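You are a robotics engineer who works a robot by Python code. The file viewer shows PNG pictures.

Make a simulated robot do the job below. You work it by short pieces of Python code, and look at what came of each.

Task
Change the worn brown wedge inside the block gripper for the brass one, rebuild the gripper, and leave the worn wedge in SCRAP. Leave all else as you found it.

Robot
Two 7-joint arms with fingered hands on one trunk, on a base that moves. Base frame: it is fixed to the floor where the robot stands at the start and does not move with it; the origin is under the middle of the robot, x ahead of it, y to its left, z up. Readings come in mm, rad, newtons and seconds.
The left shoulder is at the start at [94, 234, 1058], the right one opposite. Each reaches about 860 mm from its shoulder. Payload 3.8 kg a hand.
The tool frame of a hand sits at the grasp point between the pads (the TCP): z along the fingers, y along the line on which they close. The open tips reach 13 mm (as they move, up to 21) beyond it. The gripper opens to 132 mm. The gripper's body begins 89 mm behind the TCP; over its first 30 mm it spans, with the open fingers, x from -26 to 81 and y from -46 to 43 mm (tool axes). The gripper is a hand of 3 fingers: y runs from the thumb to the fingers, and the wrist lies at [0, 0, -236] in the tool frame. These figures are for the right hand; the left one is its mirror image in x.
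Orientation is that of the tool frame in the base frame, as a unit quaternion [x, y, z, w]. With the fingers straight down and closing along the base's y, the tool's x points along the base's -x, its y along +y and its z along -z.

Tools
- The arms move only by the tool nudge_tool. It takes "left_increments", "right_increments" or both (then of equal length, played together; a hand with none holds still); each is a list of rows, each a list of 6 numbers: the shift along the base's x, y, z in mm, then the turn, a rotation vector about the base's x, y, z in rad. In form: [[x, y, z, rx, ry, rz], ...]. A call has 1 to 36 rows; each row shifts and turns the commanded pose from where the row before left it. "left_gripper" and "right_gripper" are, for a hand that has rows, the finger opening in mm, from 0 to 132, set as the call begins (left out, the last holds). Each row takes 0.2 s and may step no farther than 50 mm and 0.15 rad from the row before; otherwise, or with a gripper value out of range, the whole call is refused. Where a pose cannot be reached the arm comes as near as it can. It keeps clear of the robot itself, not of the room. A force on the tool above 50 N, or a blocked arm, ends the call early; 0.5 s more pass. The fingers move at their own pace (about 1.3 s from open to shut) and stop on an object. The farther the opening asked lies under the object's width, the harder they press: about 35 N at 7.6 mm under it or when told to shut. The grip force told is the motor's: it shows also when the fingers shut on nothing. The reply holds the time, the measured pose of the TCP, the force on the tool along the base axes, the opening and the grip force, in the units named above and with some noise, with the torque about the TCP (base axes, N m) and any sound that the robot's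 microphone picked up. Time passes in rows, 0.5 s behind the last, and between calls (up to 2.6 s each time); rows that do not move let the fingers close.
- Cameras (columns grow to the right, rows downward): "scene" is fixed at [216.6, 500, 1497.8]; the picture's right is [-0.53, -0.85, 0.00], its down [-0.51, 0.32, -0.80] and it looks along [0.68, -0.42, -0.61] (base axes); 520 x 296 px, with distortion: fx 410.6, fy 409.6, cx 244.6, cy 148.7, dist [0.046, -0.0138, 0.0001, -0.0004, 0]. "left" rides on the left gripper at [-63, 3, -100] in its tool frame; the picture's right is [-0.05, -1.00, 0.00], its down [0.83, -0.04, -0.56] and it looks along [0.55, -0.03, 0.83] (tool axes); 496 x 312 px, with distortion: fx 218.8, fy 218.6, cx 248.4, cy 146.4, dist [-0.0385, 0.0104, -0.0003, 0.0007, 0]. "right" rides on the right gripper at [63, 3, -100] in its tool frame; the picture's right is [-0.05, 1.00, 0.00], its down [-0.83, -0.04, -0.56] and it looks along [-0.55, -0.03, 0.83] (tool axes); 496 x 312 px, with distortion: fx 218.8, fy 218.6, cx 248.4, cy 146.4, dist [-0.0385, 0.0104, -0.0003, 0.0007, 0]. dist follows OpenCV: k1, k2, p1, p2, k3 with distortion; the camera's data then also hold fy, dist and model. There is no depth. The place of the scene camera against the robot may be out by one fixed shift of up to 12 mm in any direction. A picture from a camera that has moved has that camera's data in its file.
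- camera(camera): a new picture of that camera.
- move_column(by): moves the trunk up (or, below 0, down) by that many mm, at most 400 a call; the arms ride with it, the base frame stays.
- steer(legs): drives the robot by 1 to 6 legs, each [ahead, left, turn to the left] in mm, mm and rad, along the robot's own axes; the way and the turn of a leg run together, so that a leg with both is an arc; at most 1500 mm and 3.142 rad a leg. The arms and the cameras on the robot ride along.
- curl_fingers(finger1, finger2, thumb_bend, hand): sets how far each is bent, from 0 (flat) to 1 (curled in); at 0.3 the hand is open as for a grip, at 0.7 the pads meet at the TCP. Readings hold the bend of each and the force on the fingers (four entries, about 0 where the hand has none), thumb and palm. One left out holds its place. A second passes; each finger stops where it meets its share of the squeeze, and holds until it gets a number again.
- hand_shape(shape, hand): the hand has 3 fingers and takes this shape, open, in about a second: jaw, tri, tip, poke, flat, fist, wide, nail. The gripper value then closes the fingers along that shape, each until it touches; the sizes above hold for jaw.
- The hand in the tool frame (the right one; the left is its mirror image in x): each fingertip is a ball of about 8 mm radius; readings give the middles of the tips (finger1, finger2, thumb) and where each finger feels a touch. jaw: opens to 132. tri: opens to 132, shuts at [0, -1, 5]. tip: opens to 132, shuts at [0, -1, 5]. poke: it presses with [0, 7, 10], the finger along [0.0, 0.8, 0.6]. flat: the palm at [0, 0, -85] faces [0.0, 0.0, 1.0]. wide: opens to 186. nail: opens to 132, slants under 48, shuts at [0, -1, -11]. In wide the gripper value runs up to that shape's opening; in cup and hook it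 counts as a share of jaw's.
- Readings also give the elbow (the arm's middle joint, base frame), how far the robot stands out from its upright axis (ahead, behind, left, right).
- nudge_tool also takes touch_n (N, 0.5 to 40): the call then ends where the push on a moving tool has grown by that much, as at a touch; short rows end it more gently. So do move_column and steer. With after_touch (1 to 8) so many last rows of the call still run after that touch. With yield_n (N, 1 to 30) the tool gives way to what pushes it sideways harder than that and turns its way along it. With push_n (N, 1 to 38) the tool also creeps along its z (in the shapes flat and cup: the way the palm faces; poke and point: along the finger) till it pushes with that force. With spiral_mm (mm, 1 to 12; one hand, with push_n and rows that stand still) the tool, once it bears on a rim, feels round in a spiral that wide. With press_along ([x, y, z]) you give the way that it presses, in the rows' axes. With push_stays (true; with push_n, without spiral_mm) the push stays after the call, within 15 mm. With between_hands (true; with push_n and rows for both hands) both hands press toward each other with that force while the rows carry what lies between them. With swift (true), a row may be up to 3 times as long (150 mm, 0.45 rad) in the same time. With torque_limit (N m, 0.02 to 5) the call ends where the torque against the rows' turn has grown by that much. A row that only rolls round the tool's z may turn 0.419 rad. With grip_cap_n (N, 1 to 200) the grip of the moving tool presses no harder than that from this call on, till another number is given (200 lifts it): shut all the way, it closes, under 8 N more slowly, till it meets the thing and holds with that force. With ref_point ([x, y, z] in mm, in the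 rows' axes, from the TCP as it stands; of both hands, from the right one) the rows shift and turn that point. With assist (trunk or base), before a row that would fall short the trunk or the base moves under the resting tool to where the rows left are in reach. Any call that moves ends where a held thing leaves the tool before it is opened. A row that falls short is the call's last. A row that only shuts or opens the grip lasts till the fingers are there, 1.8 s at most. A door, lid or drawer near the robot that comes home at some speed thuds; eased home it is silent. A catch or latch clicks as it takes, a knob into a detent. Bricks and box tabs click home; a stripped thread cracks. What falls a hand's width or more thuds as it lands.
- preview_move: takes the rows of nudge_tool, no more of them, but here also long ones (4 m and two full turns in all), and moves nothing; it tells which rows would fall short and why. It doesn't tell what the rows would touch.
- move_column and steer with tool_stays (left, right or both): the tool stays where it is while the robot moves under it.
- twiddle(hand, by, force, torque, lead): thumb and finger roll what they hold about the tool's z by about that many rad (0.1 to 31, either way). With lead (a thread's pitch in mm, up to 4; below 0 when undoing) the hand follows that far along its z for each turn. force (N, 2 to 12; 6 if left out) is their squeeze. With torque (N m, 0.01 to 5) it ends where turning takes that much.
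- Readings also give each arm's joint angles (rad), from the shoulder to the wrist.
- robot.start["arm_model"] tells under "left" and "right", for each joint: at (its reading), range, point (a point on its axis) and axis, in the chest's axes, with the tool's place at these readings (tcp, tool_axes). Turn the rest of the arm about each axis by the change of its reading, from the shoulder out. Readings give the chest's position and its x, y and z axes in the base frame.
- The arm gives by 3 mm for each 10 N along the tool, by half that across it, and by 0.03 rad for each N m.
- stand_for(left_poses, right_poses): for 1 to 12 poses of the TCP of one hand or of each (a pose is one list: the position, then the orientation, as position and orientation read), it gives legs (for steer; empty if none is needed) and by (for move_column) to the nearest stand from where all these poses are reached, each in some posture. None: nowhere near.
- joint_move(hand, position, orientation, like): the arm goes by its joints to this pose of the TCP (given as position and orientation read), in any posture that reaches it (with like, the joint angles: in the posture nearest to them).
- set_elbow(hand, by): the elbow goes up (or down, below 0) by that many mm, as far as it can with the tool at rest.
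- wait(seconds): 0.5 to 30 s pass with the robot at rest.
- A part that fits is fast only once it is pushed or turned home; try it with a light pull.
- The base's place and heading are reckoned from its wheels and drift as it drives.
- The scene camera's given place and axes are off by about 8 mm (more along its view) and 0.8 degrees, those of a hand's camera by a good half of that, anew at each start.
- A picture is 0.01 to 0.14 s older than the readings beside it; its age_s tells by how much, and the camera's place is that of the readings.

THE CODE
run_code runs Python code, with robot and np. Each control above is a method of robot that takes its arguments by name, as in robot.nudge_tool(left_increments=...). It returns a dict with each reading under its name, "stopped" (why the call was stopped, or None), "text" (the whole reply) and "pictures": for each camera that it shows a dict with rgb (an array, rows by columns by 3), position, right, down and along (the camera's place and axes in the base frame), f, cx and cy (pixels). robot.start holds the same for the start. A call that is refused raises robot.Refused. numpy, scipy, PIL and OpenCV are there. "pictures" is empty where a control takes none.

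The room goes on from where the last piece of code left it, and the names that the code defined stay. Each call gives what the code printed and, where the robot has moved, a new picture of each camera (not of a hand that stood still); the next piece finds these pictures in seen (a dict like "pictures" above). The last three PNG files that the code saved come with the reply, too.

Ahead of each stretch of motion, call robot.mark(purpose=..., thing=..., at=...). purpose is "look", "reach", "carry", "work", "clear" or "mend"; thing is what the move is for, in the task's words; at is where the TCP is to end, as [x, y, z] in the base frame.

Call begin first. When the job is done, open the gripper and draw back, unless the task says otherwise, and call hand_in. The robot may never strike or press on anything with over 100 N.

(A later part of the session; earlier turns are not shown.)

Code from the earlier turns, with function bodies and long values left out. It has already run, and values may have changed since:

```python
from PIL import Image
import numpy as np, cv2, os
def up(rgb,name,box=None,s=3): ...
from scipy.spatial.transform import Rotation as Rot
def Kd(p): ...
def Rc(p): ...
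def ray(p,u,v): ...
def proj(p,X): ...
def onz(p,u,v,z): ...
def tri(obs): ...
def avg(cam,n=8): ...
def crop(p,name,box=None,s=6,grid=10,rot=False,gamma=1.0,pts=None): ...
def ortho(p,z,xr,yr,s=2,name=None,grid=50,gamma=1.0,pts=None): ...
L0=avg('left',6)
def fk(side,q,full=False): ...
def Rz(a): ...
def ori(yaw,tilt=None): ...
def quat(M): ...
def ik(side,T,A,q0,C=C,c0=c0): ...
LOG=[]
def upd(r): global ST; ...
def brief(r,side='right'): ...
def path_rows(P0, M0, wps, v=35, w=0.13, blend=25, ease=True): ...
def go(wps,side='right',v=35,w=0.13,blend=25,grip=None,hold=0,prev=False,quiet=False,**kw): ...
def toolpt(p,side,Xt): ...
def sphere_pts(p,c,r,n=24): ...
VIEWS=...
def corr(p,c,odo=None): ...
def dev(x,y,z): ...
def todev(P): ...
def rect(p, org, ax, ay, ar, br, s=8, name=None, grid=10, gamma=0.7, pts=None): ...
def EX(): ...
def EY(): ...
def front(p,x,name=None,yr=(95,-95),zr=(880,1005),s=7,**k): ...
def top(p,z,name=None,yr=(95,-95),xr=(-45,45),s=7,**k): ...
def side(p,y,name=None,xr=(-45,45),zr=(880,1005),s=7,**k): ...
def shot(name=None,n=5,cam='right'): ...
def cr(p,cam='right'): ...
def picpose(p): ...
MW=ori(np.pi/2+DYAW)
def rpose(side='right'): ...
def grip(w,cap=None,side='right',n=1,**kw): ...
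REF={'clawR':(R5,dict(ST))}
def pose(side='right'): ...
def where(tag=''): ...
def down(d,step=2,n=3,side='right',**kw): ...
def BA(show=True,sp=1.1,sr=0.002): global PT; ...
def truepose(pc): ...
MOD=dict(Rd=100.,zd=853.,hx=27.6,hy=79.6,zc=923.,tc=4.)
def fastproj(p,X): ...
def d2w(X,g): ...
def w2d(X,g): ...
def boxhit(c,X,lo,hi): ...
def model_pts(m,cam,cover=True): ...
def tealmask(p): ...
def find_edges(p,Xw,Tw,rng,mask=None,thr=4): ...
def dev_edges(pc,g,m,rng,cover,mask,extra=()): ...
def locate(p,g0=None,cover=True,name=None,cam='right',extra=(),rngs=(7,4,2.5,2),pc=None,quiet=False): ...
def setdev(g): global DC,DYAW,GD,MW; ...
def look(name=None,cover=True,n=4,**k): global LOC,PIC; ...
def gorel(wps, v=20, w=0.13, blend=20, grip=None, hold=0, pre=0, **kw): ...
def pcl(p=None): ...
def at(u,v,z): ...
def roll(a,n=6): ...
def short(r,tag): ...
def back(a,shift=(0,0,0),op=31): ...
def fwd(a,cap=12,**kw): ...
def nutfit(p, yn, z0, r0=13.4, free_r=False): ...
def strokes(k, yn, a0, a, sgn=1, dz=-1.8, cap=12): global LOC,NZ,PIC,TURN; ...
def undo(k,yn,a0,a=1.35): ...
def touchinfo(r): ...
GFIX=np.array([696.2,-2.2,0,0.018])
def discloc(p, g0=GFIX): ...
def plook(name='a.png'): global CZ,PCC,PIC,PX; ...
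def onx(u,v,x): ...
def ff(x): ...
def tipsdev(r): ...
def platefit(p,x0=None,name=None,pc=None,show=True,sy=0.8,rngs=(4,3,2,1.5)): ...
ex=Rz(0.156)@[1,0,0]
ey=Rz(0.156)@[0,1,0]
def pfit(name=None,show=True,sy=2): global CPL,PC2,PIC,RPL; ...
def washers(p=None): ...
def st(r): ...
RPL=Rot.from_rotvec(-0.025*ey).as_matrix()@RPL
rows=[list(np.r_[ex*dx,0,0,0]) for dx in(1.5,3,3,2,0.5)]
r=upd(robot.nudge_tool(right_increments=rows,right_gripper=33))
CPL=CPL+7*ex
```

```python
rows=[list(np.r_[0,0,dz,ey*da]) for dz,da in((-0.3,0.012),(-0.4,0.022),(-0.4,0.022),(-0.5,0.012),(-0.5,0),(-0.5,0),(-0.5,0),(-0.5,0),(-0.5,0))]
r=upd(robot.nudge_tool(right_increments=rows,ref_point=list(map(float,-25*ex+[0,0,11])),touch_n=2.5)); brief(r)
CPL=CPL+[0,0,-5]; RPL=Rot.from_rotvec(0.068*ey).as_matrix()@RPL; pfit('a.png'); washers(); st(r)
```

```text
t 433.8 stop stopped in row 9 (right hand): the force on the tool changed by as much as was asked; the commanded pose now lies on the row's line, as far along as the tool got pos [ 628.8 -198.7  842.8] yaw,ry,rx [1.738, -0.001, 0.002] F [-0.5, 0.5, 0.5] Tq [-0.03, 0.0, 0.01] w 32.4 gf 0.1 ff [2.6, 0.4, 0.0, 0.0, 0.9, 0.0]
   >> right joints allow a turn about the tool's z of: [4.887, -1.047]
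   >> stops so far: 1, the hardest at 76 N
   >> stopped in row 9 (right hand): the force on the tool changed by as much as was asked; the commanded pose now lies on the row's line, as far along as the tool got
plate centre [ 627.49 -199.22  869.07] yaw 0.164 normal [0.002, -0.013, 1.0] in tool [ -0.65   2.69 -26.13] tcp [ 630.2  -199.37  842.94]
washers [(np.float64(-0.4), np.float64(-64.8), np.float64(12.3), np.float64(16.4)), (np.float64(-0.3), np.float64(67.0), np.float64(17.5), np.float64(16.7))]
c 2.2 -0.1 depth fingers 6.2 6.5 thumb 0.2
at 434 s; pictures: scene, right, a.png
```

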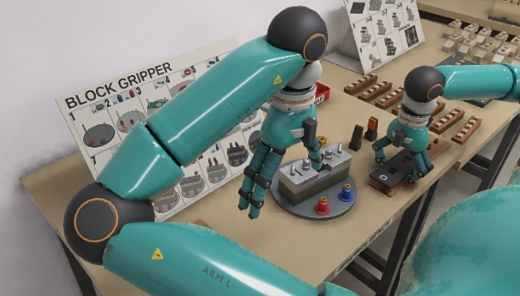

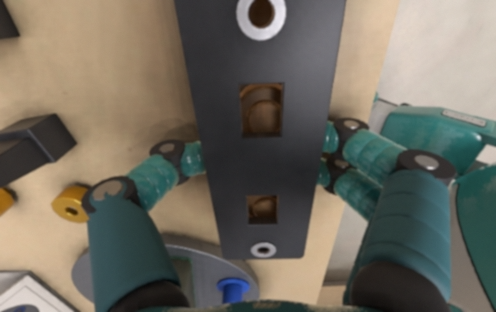

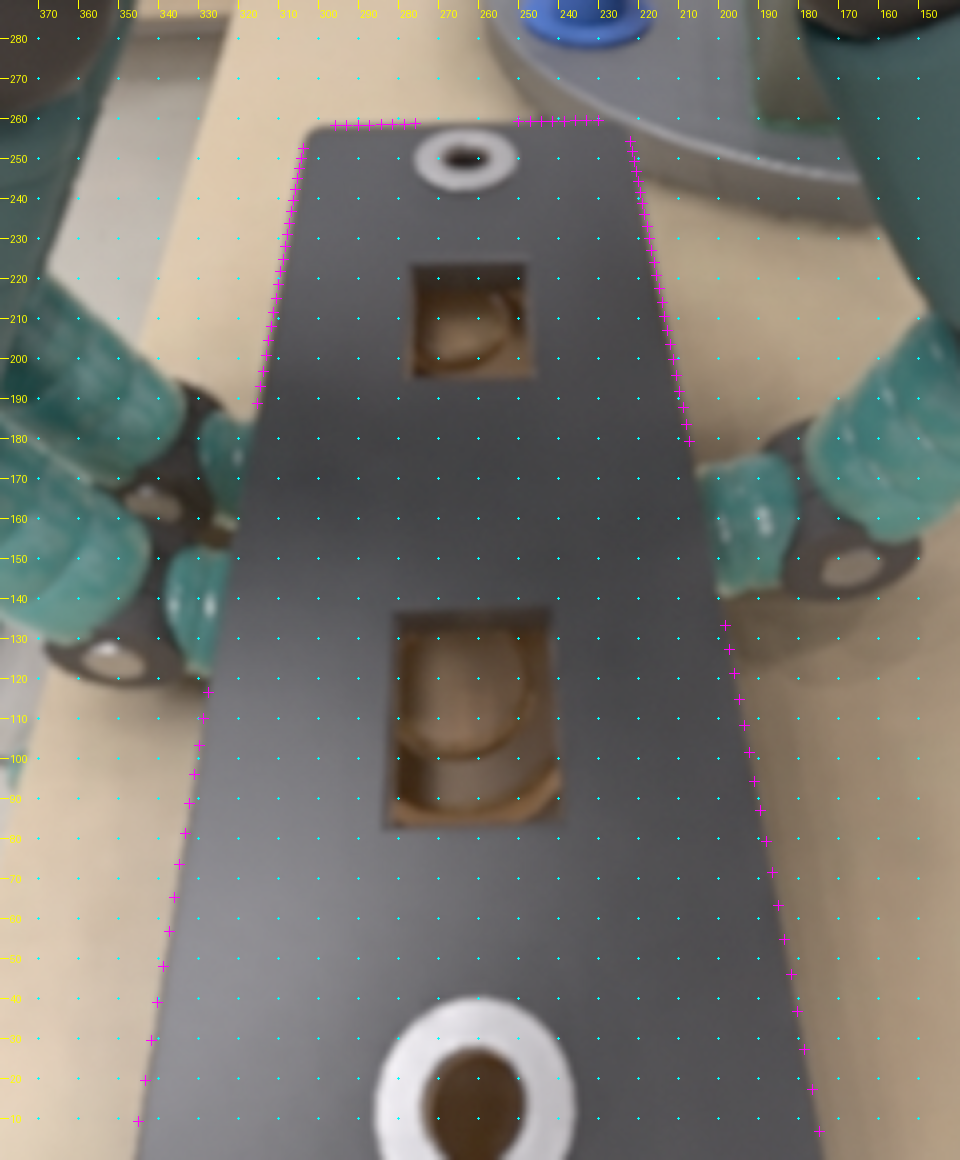

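```python
PIC=shot(n=10); PC2=cr(PIC)
O2=np.array([625.3,-199.5,0])
a=rect(PC2,O2+[0,0,857.3],ey,ex,(65,-45),(-20,20),s=9,gamma=0.55,grid=5)
b=rect(PC2,O2+[0,0,CPL[2]-4.4],ey,ex,(65,-45),(-20,20),s=9,gamma=0.55,grid=5)
I=Image.new('RGB',(a.size[0],a.size[1]*2)); I.paste(a,(0,0)); I.paste(b,(0,a.size[1])); I.save('a.png')
print(PC2['position'])
```

```text
[ 642.24 -268.04  951.85]
at 434 s; pictures: a.png
```

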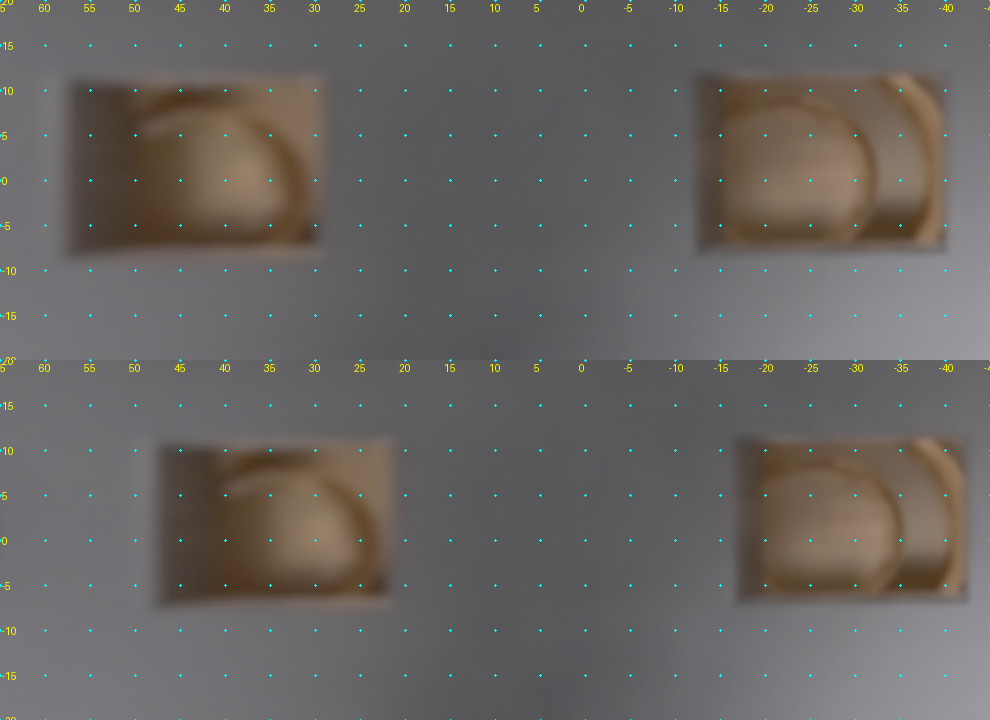

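```python
p=REF['cover_air'][0]; crop(p,'a.png',(210,215,380,305),s=6,rot=True)
crop(VIEWS['L2'][0],'b.png',s=2,grid=20)
print(L0.keys() if isinstance(L0,dict) else type(L0))
ps=avg('scene',6); crop(ps,'c.png',(150,150,460,296),s=3,grid=20)
```

```text
dict_keys(['position', 'right', 'down', 'along', 'f', 'cx', 'cy', 'fy', 'dist', 'model', 'age_s', 'rgb', 'rgbf'])
at 434 s; pictures: a.png, b.png, c.png
```

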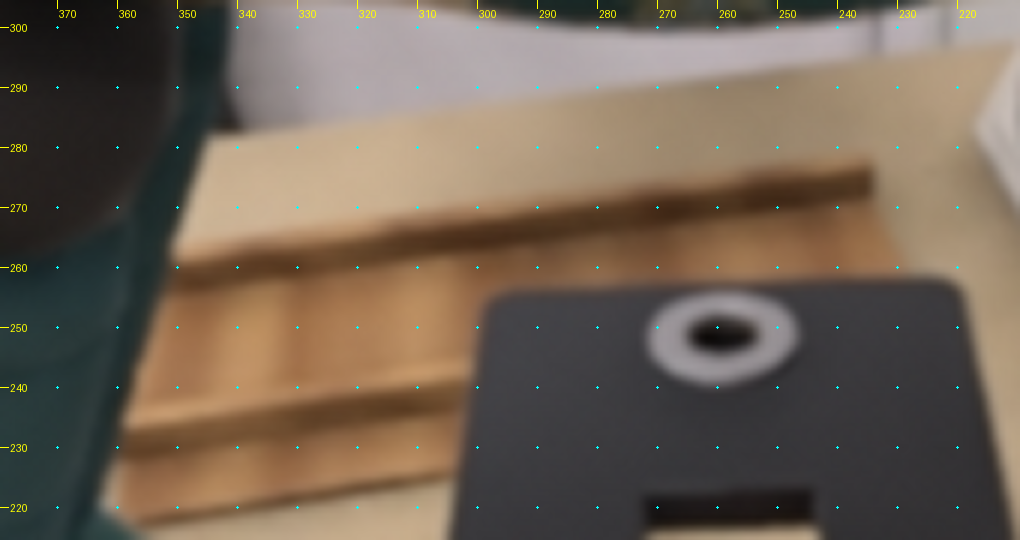

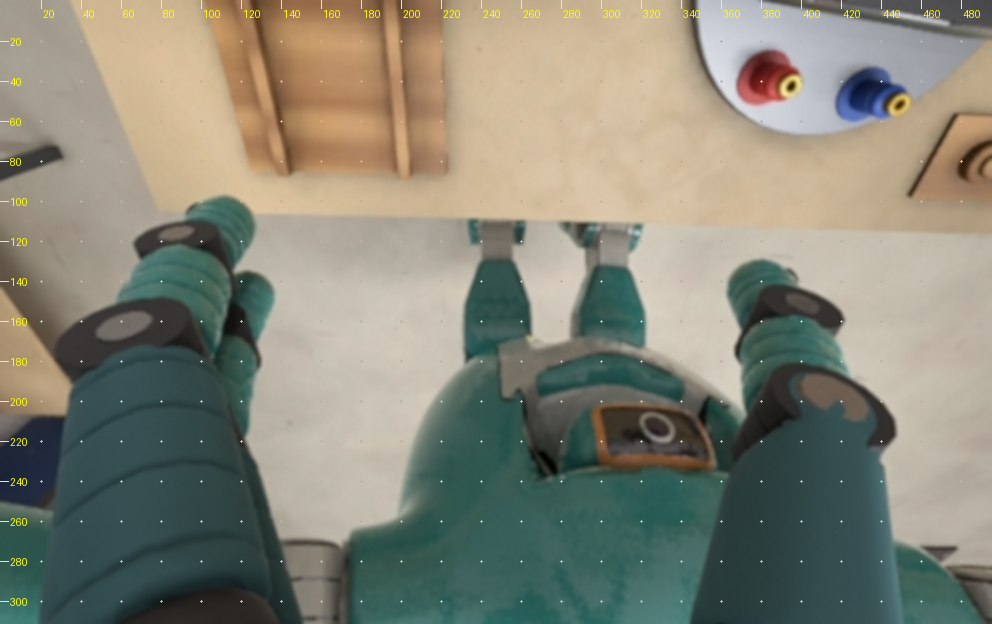

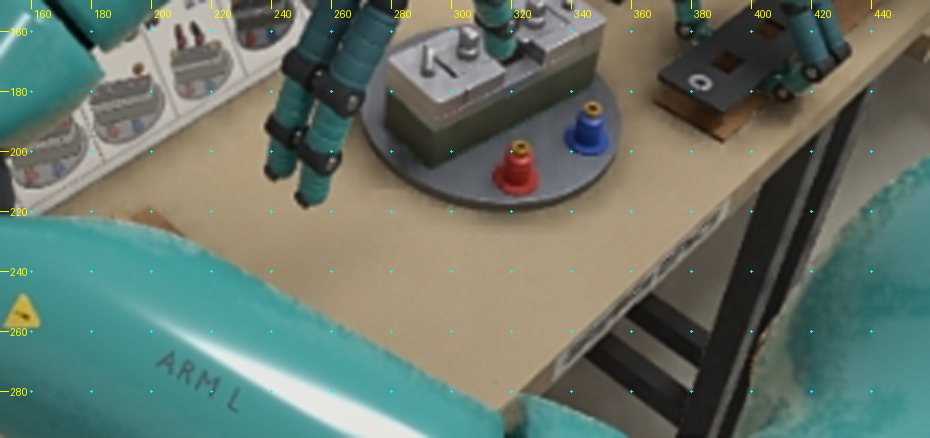

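```python
rows=[list(np.r_[ex*dx,0,0,0]) for dx in(1.2,1.2,0.3,0)]
r=upd(robot.nudge_tool(right_increments=rows,right_gripper=38.5)); brief(r); print(r['right_fingertips'])
pfit('a.png'); washers(); st(r)
```

```text
t 434.8 stop None pos [ 630.2 -197.5  841.8] yaw,ry,rx [1.738, 0.002, 0.001] F [0.2, 0.8, -0.3] Tq [0.02, 0.03, -0.05] w 41.1 gf 1.2 ff [1.0, 1.2, 0.1, 0.0, 0.6, 0.0]
   >> right joints allow a turn about the tool's z of: [4.887, -1.047]
   >> stops so far: 1, the hardest at 76 N
[[12.1, 29.1, -11.4], [-12.0, 29.5, -10.8], [-0.2, -31.0, -12.0]]
plate centre [ 627.62 -199.72  884.94] yaw 0.107 normal [-0.103, 0.197, 0.975] in tool [  0.63   5.27 -42.98] tcp [ 632.65 -198.2   841.95]
washers [(np.float64(0.0), np.float64(-61.6), np.float64(19.2), np.float64(28.0)), (np.float64(1.8), np.float64(62.6), np.float64(21.2), np.float64(15.4))]
c 2.3 -0.6 depth fingers 3.9 3.5 thumb -8.0
at 435 s; pictures: scene, right, a.png
```

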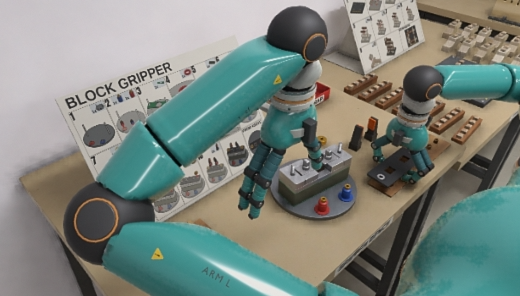

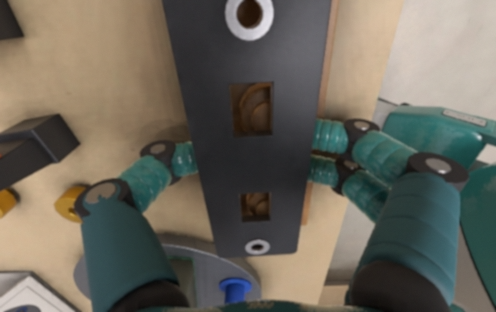

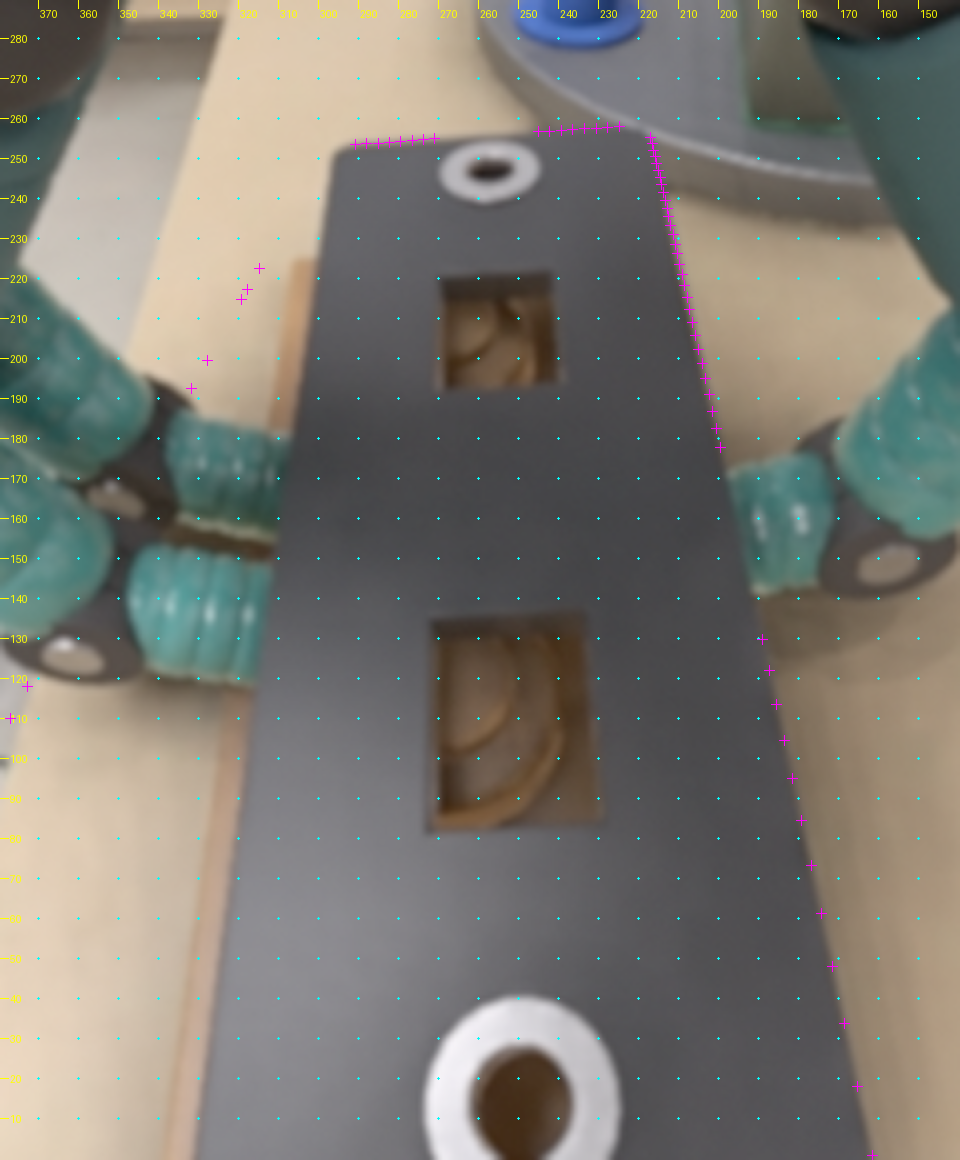

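```python
CPL=np.array([625.3,-199.5,867])+9*ex; RPL=Rz(0.165)
pfit('a.png'); washers(); r=upd(robot.wait(seconds=0.5)); brief(r); print(r['right_fingertips'],r['right_touch']); pfit(); st(r)
```

```text
plate centre [ 633.81 -197.38  866.38] yaw 0.162 normal [-0.052, -0.013, 0.999] in tool [ -0.64  -1.24 -24.43] tcp [ 632.65 -198.2   841.95]
washers [(np.float64(-0.4), np.float64(-64.8), np.float64(12.5), np.float64(16.4)), (np.float64(-0.3), np.float64(67.1), np.float64(17.8), np.float64(16.5))]
t 435.4 stop None pos [ 631.9 -199.4  842.5] yaw,ry,rx [1.738, -0.001, 0.002] F [-0.1, 0.8, 0.0] Tq [0.03, 0.03, 0.0] w 40.9 gf 3.9 ff [0.5, 0.4, 0.0, 0.1, 0.7, 0.0]
   >> stops so far: 1, the hardest at 76 N
[[12.2, 28.7, -11.3], [-12.7, 28.1, -10.6], [0.1, -27.5, -11.7]] [[12.0, 25.2, -18.3], [-11.7, 25.8, -19.4], [0.7, -30.1, -21.5]]
plate centre [ 634.29 -197.73  866.74] yaw 0.161 normal [-0.057, -0.012, 0.998] in tool [ -0.55  -1.55 -25.31] tcp [ 632.83 -198.51  841.44]
c 9.2 0.3 depth fingers -2.5 -1.9 thumb 2.3
at 435 s; pictures: scene, a.png
```

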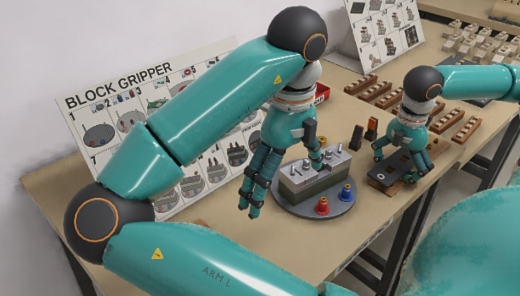

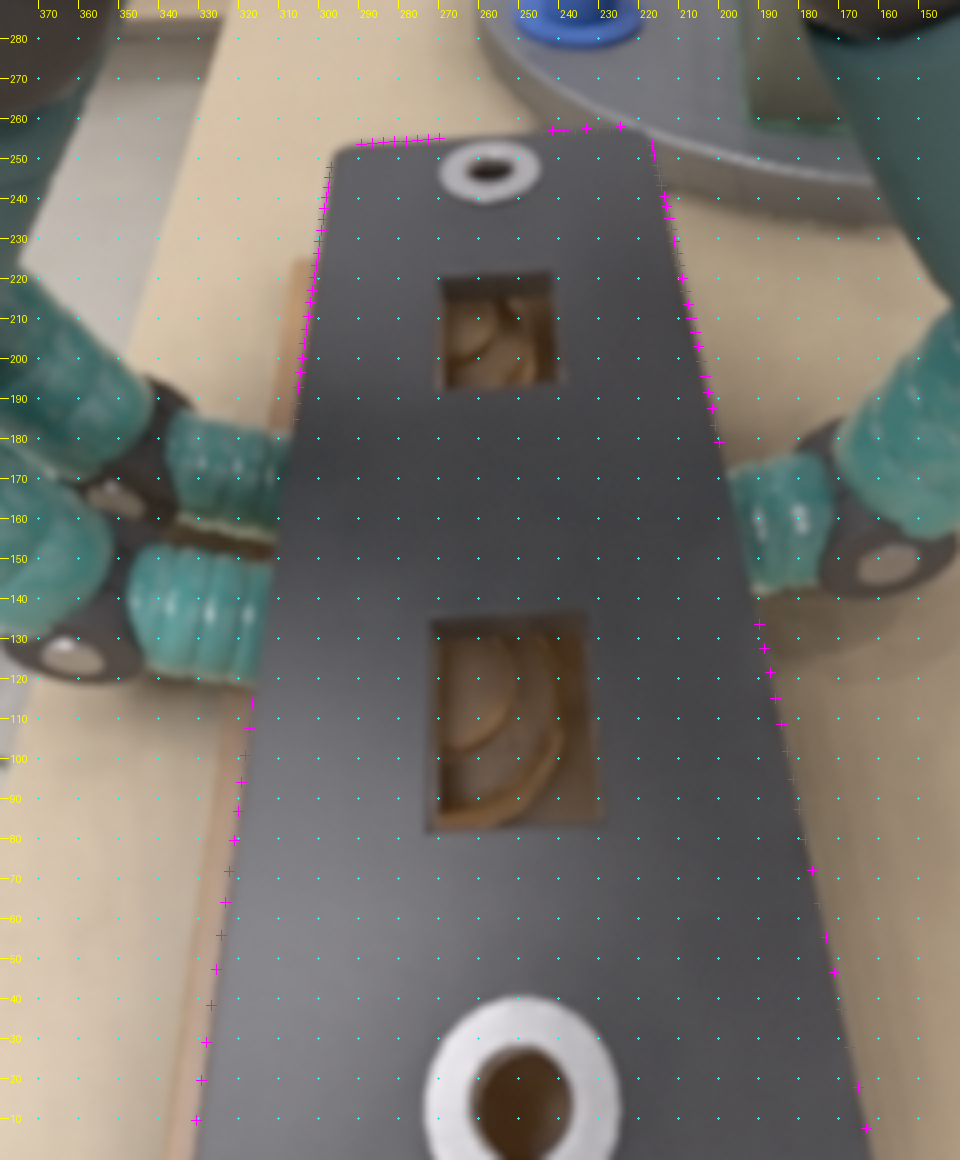

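```python
rows=[list(np.r_[ex*dx+ey*dy+[0,0,dz],0,0,0]) for dx,dy,dz in((-1,0,1.0),(-3,0,0.6),(-4,0,0),(-3,0,0),(-1.5,0,-0.3),(-0.3,0,-0.3))]
r=upd(robot.nudge_tool(right_increments=rows)); brief(r); print(r['right_fingertips'],r['right_touch'])
CPL=CPL-12.8*ex+[0,0,1]; pfit('a.png'); washers(); st(r)
```

```text
t 437.0 stop None pos [ 617.8 -199.2  842.3] yaw,ry,rx [1.738, -0.001, 0.002] F [0.1, 0.7, -0.2] Tq [-0.02, 0.01, 0.02] w 37.6 gf 0.4 ff [0.4, 0.3, 0.0, 0.0, 0.6, 0.1]
   >> right joints allow a turn about the tool's z of: [4.887, -1.047]
   >> stops so far: 1, the hardest at 76 N
[[11.6, 27.0, -10.8], [-12.3, 27.2, -11.5], [0.4, -27.4, -11.7]] [[12.0, 23.8, -17.9], None, [0.2, -32.2, -22.4]]
plate centre [ 622.34 -200.34  869.29] yaw 0.160 normal [-0.07, -0.021, 0.997] in tool [ -0.57  -3.28 -25.29] tcp [ 619.21 -201.39  844.  ]
washers [(np.float64(-0.4), np.float64(-64.8), np.float64(12.5), np.float64(16.5)), (np.float64(-0.3), np.float64(67.2), np.float64(17.5), np.float64(16.4))]
c -3.1 -0.4 depth fingers -2.6 -2.8 thumb 4.2
at 437 s; pictures: scene, right, a.png
```

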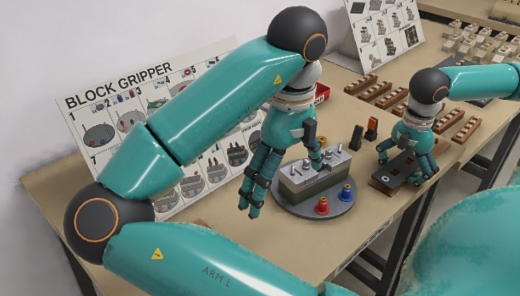

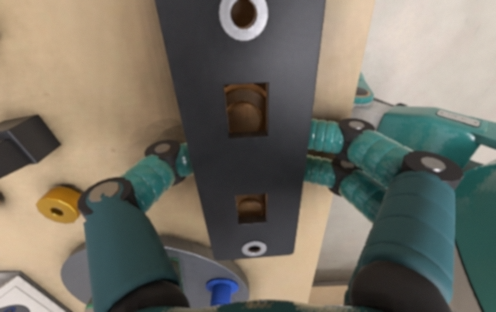

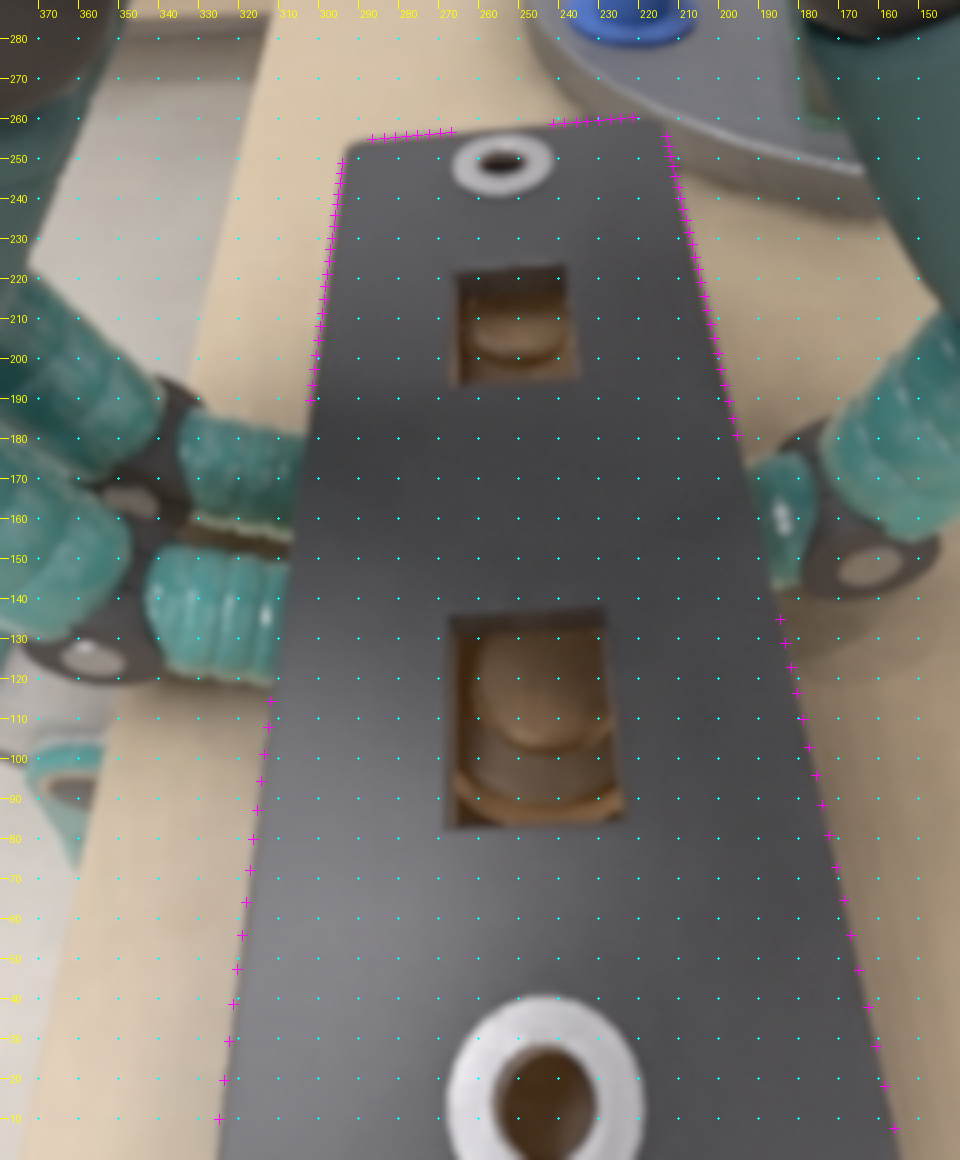

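```python
robot.mark(purpose='clear',thing='cover',at=[623,-199,848])
rows=[list(np.r_[ex*dx+[0,0,dz],0,0,0]) for dx,dz in((2,-0.4),(3.5,2.4),(0,4),(0,0),(0,0))]
r=upd(robot.nudge_tool(right_increments=rows,right_gripper=62,grip_cap_n=15)); brief(r); print(r['right_fingertips'],r['right_touch'])
CPL=np.array([625.3,-199.8,861.7]); RPL=Rz(0.16); pfit('a.png'); washers(); st(r)
```

```text
t 438.4 stop None pos [ 622.5 -200.   848.1] yaw,ry,rx [1.738, -0.001, 0.002] F [1.0, -0.8, -0.4] Tq [0.02, 0.0, -0.01] w 62.5 gf 0.1 ff [0.1, 0.1, 0.0, 0.1, 0.0, 0.1]
   >> right joints allow a turn about the tool's z of: [4.887, -1.047]
   >> stops so far: 1, the hardest at 76 N
Traceback (most recent call last):
  File "code95", line 3, in <module>
    r=upd(robot.nudge_tool(right_increments=rows,right_gripper=62,grip_cap_n=15)); brief(r); print(r['right_fingertips'],r['right_touch'])
                                                                                                                         ~^^^^^^^^^^^^^^^
KeyError: 'right_touch'
at 438 s; pictures: scene, right
```

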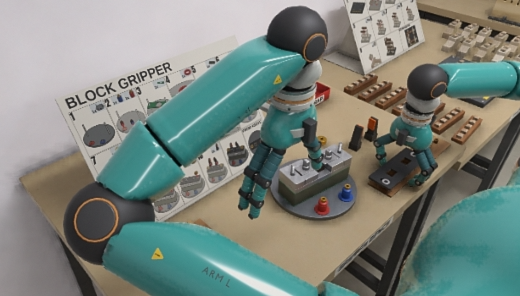

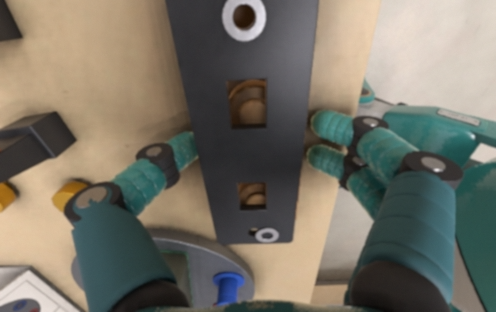

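```python
print(r['right_fingertips'])
CPL=np.array([627.3,-199.8,861.7]); RPL=Rz(0.16); pfit('a.png'); I,J=washers(); st(r)
a=rect(PC2,CPL+[0,0,0.5],RPL[:,1],RPL[:,0],(90,-90),(-45,45),s=6); a.save('b.png')
REF['cover_parked']=(PIC,CPL.copy(),RPL.copy())
```

```text
[[11.1, 39.5, -0.8], [-12.0, 38.9, -1.3], [-0.7, -40.5, -1.7]]
plate centre [ 628.1  -198.37  862.9 ] yaw 0.167 normal [-0.002, 0.004, 1.0] in tool [ -1.42  -3.11 -15.03] tcp [ 625.24 -200.26  847.87]
washers [(np.float64(-0.6), np.float64(-65.0), np.float64(13.9), np.float64(16.5)), (np.float64(0.0), np.float64(69.8), np.float64(20.5), np.float64(28.0))]
c 2.9 0.7 depth fingers -14.6 -14.0 thumb -9.4
at 438 s; pictures: a.png, b.png
```

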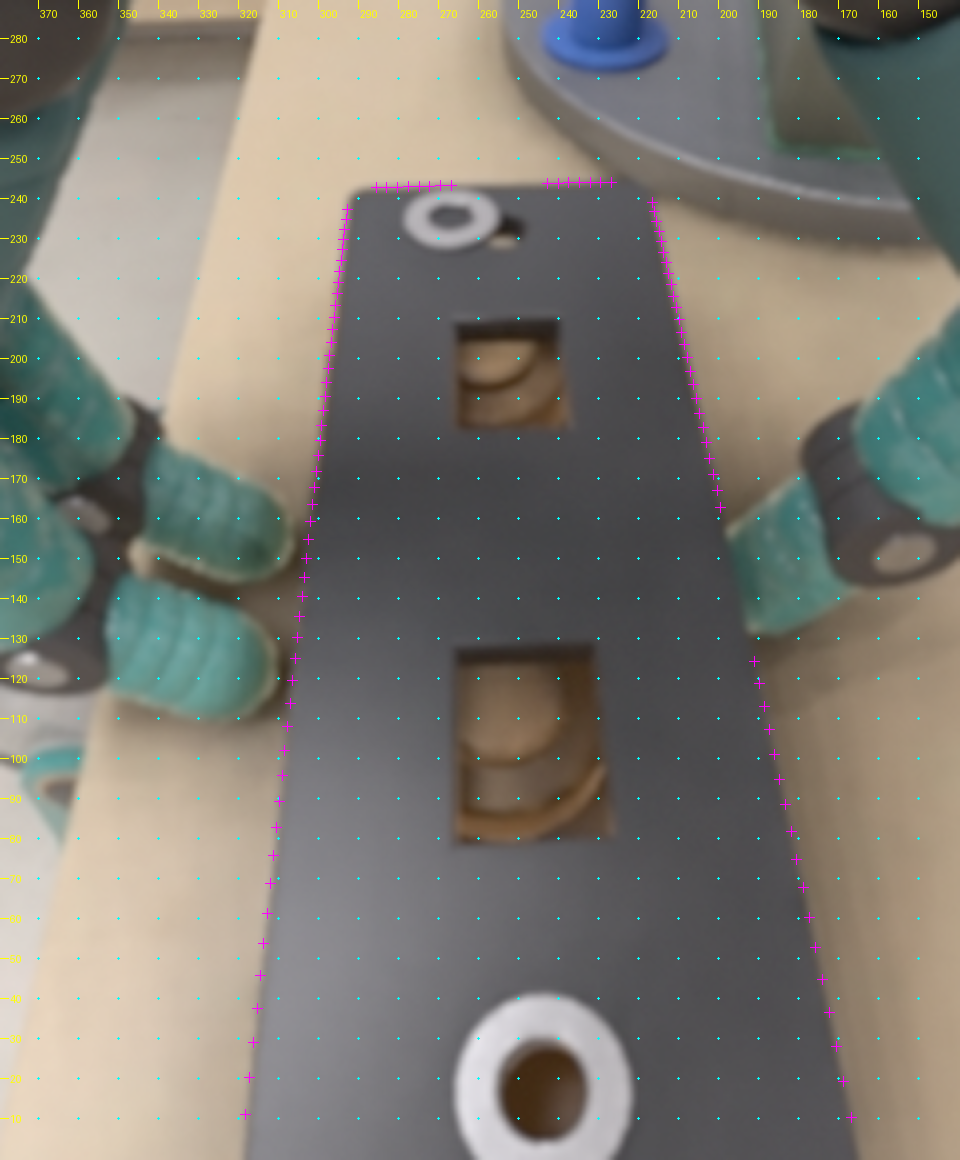

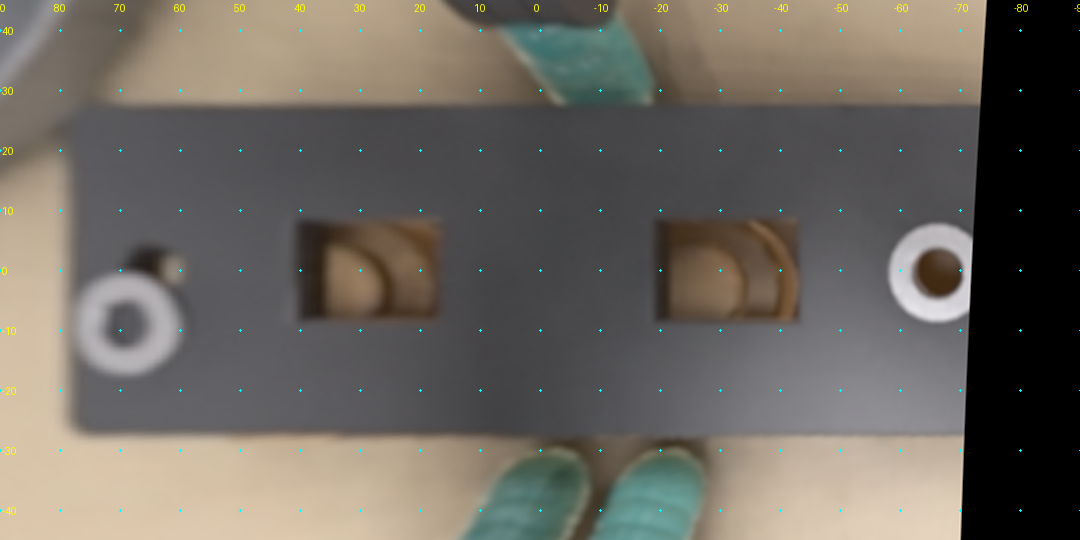

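```python
robot.mark(purpose='reach',thing='wedge and jaws in the block gripper',at=[696,-8,985])
P0,M0=pose(); setdev(GFIX)
pre=[list(np.r_[ex*2.5+[0,0,3],0,0,0]),list(np.r_[ex*0.5+[0,0,9],0,0,0])]
P1=P0+np.sum(np.array(pre)[:,:3],0)
rows=pre+path_rows(P1,M0,[(P1+[0,0,60],None),(dev(-10,-100,975),None),(dev(0,-5,985),MW)],v=35,blend=40)
r=upd(robot.nudge_tool(right_increments=rows,right_gripper=76)); brief(r)
PIC=shot('R13',n=8); crop(PIC,'a.png',(170,30,340,220),s=6,rot=True,gamma=0.8)
ps=avg('scene',8); crop(ps,'b.png',(265,135,365,220),s=9)
```

```text
t 441.3 stop None pos [694.9  -6.8 984. ] yaw,ry,rx [1.585, 0.008, -0.003] F [0.1, 0.2, 0.4] Tq [-0.02, 0.0, 0.02] w 76.7 gf 0.1 ff [0.1, 0.1, 0.0, 0.0, 0.0, 0.1]
   >> right joints allow a turn about the tool's z of: [4.887, -1.396]
   >> stops so far: 1, the hardest at 76 N
at 441 s; pictures: scene, right, a.png, b.png
```

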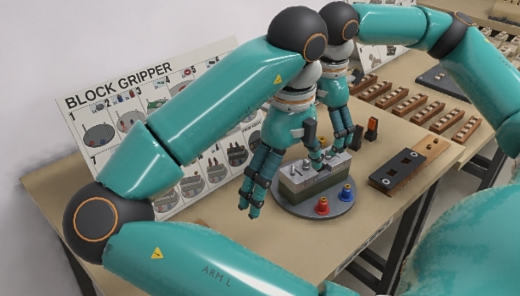

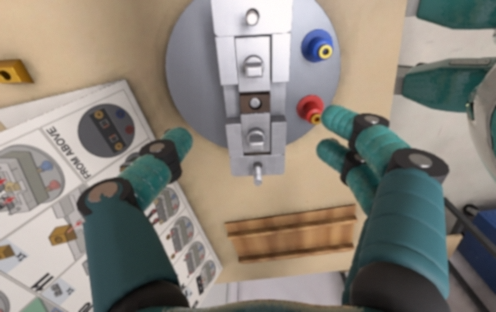

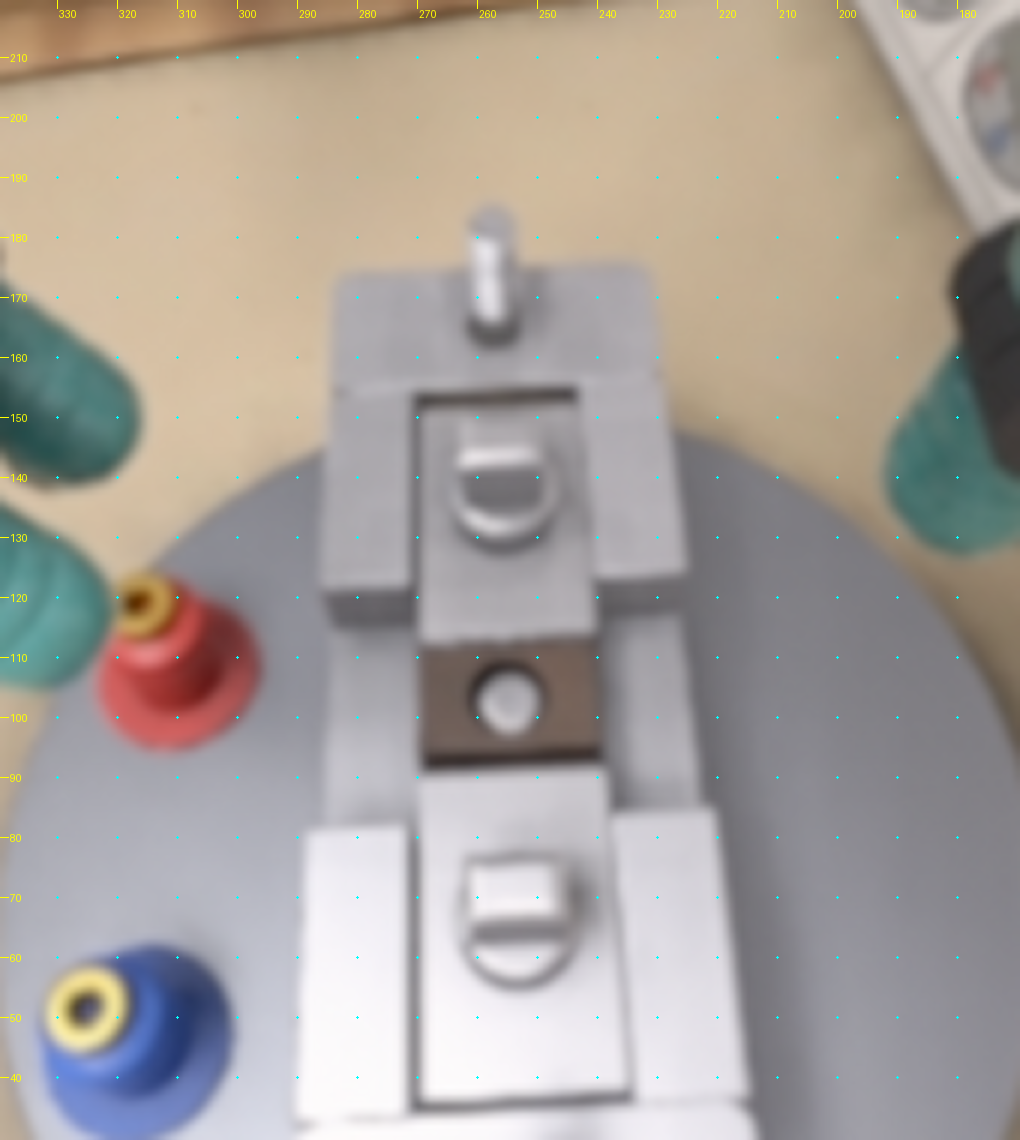

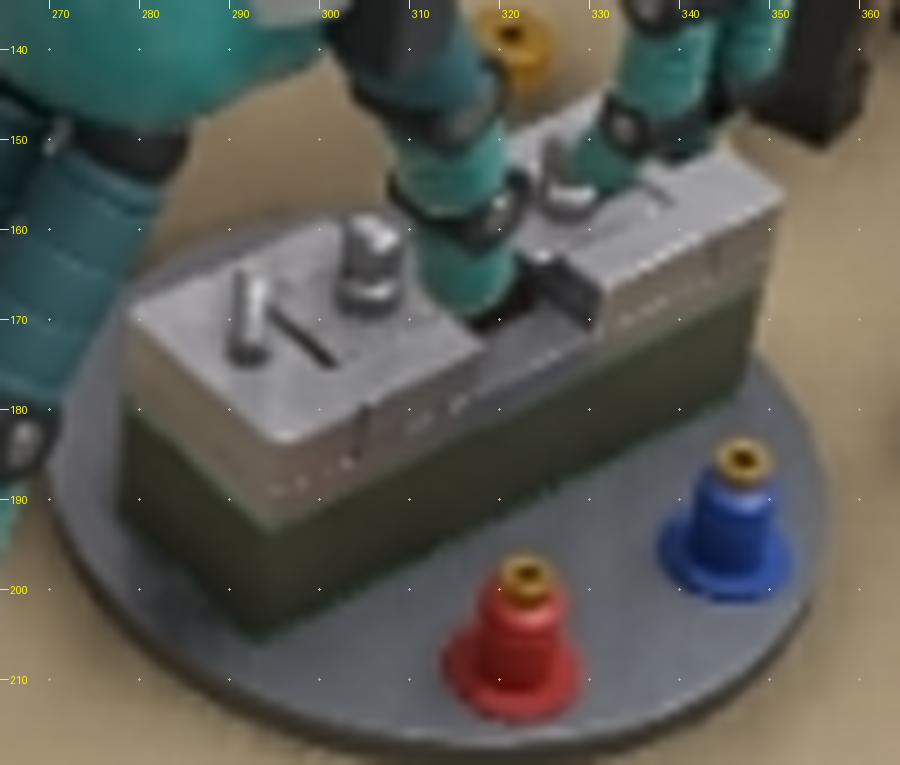

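```python
print(MOD)
pc=discloc(PIC); print(todev(truepose(pc)[0]))
a=top(pc,918.6,yr=(85,-85),xr=(-35,35),s=7,gamma=1.2,grid=5); a.save('a.png')
crop(PIC,'b.png',(0,130,110,312),s=6,rot=True,gamma=1.0,grid=0)
crop(PIC,'c.png',(0,45,50,95),s=14,rot=True,gamma=0.8)
```

```text
{'Rd': np.float64(95.722906861117), 'zd': np.float64(851.4316545365732), 'hx': np.float64(27.84488097360527), 'hy': np.float64(80.32973709856138), 'zc': 923.0, 'tc': np.float64(4.425689213592233)}
[  0.5   -5.54 984.76]
at 441 s; pictures: a.png, b.png, c.png
```

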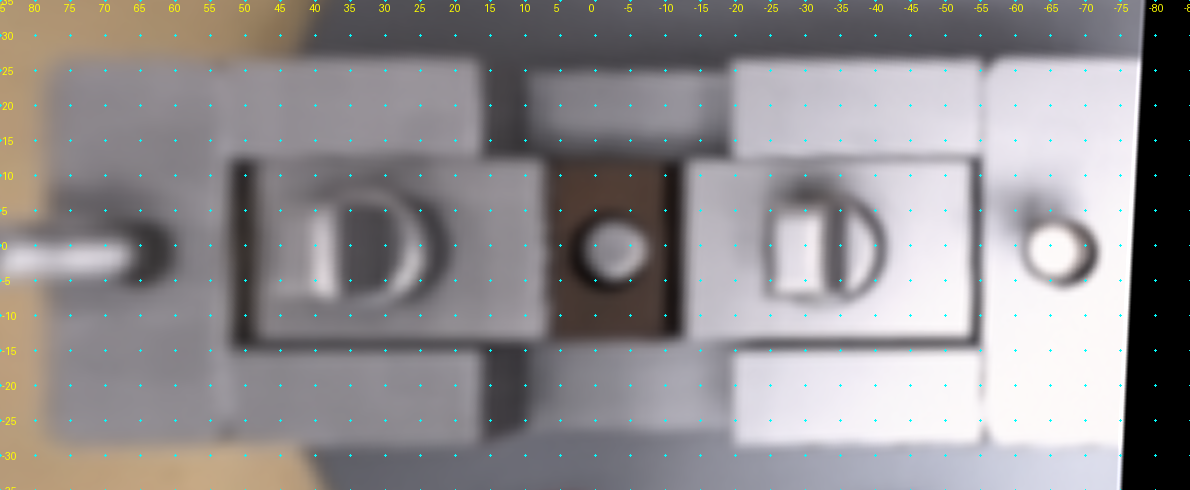

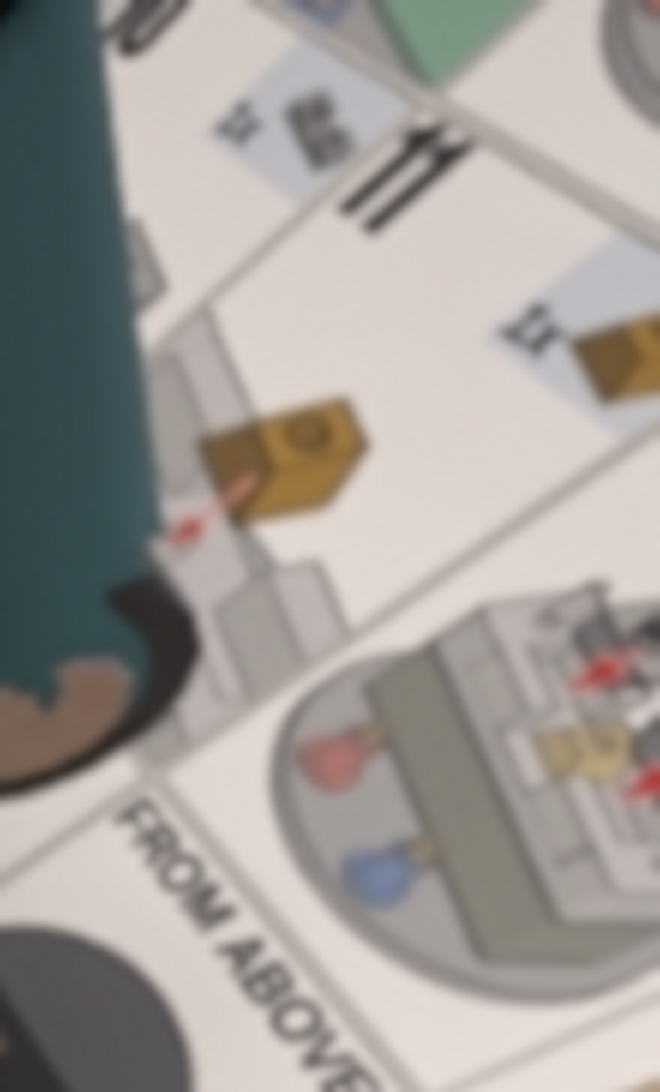

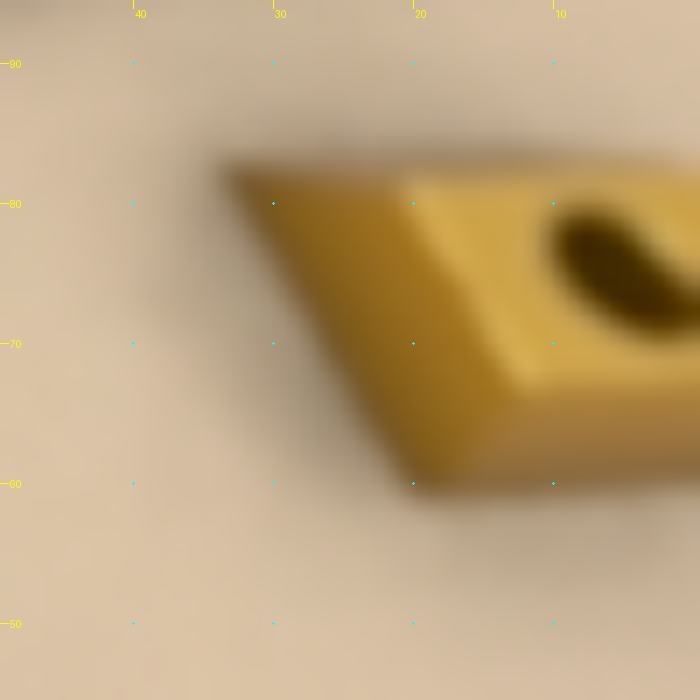

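```python
pc=discloc(PIC)
for z in (840,841): print(z,[onz(pc,u,v,z).round(1).tolist() for u,v in((33.8,83),(19.8,58.8))])
for z in (854,855,856): print(z,[onz(pc,u,v,z).round(1).tolist() for u,v in((21,81.7),(12,66.8),(4.5,75))])
for q in LOG:
    if q.get('right_shape')=='tip' and q['right_gripper_width']<45: last=q
print(last['right_gripper_width'],last['right_fingertips'],last['right_bend'])
print([(q['right_gripper_width'],q['right_fingertips'],q['right_bend']) for q in LOG if q.get('right_shape')=='jaw'][:12])
p2=REF['cover_air'][0]; CZ=973; pc2=discloc(p2); CZ=920
a=top(pc,918.6,yr=(25,-25),xr=(-20,20),s=14,gamma=0.7,grid=5); b=top(pc2,918.6,yr=(25,-25),xr=(-20,20),s=14,gamma=0.6,grid=5)
I=Image.new('RGB',(a.size[0]*2,a.size[1])); I.paste(a,(0,0)); I.paste(b,(a.size[0],0)); I.save('a.png')
print(todev(pc['position']),todev(pc2['position']))
for k in ['R2','R3','R6','R7','R9','R10']:
    p=cr(VIEWS[k][0]); print(k,np.round(p['position']),np.round(proj(p,PT['wedge'])))
```

```text
840 [[957.9, -7.4, 840.0], [958.2, -35.1, 840.0]]
841 [[956.9, -7.7, 841.0], [957.2, -35.2, 841.0]]
854 [[957.7, -13.3, 854.0], [957.7, -29.6, 854.0], [971.8, -21.3, 854.0]]
855 [[956.6, -13.6, 855.0], [956.6, -29.8, 855.0], [970.7, -21.6, 855.0]]
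856 [[955.5, -13.8, 856.0], [955.5, -30.0, 856.0], [969.6, -21.8, 856.0]]
34.6 [[12.2, 25.3, 5.0], [-11.7, 25.7, 4.9], [0.6, -27.4, 4.3]] [0.59, 0.59, 0.59]
[(132.0, [[11.8, 73.6, 5.4], [-11.8, 73.1, 4.0], [-0.4, -75.0, 4.0]], [0.3, 0.3, 0.3]), (132.0, [[11.8, 73.6, 5.4], [-11.8, 73.1, 4.0], [-0.4, -75.0, 4.0]], [0.3, 0.3, 0.3]), (58.5, [[11.6, 37.0, 5.0], [-11.9, 36.8, 5.8], [-0.4, -39.3, 3.8]], [0.53, 0.53, 0.52]), (41.8, [[11.9, 29.1, 5.1], [-11.8, 28.4, 4.9], [-0.6, -29.8, 4.3]], [0.57, 0.57, 0.57]), (20.4, [[12.1, 17.8, 5.5], [-12.7, 17.1, 5.3], [-0.1, -17.5, 2.8]], [0.64, 0.65, 0.64]), (20.5, [[12.2, 17.3, 4.7], [-12.7, 17.1, 5.3], [-0.1, -17.5, 2.8]], [0.64, 0.64, 0.64]), (20.5, [[12.2, 17.3, 4.7], [-12.7, 17.1, 5.3], [-0.1, -17.5, 2.8]], [0.64, 0.64, 0.64]), (20.5, [[12.2, 17.3, 4.7], [-12.7, 17.1, 5.3], [-0.1, -17.5, 2.8]], [0.64, 0.64, 0.64]), (43.2, [[12.5, 29.8, 4.8], [-11.9, 29.8, 5.8], [0.0, -31.3, 4.1]], [0.57, 0.57, 0.57]), (42.6, [[12.5, 29.8, 4.8], [-11.9, 29.8, 5.8], [0.0, -31.3, 4.1]], [0.57, 0.57, 0.57]), (42.6, [[12.5, 29.8, 4.8], [-11.9, 29.8, 5.8], [0.0, -31.3, 4.1]], [0.57, 0.57, 0.57]), (18.7, [[12.0, 17.3, 4.9], [-11.8, 17.3, 4.6], [-0.3, -16.6, 4.2]], [0.64, 0.64, 0.65])]
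[   1.41  -74.64 1094.06] [   4.92  -69.72 1056.92]
R2 [ 740. -143. 1176.] [[90. 79.]]
R3 [ 710.  -99. 1104.] [[25. 75.]]
R6 [ 708.  -97. 1083.] [[ 4. 79.]]
R7 [ 704.  -36. 1076.] [[-50.  12.]]
R9 [ 704.  -37. 1079.] [[-46.  12.]]
R10 [ 711. -134. 1088.] [[ 30. 109.]]
at 441 s; pictures: a.png
```

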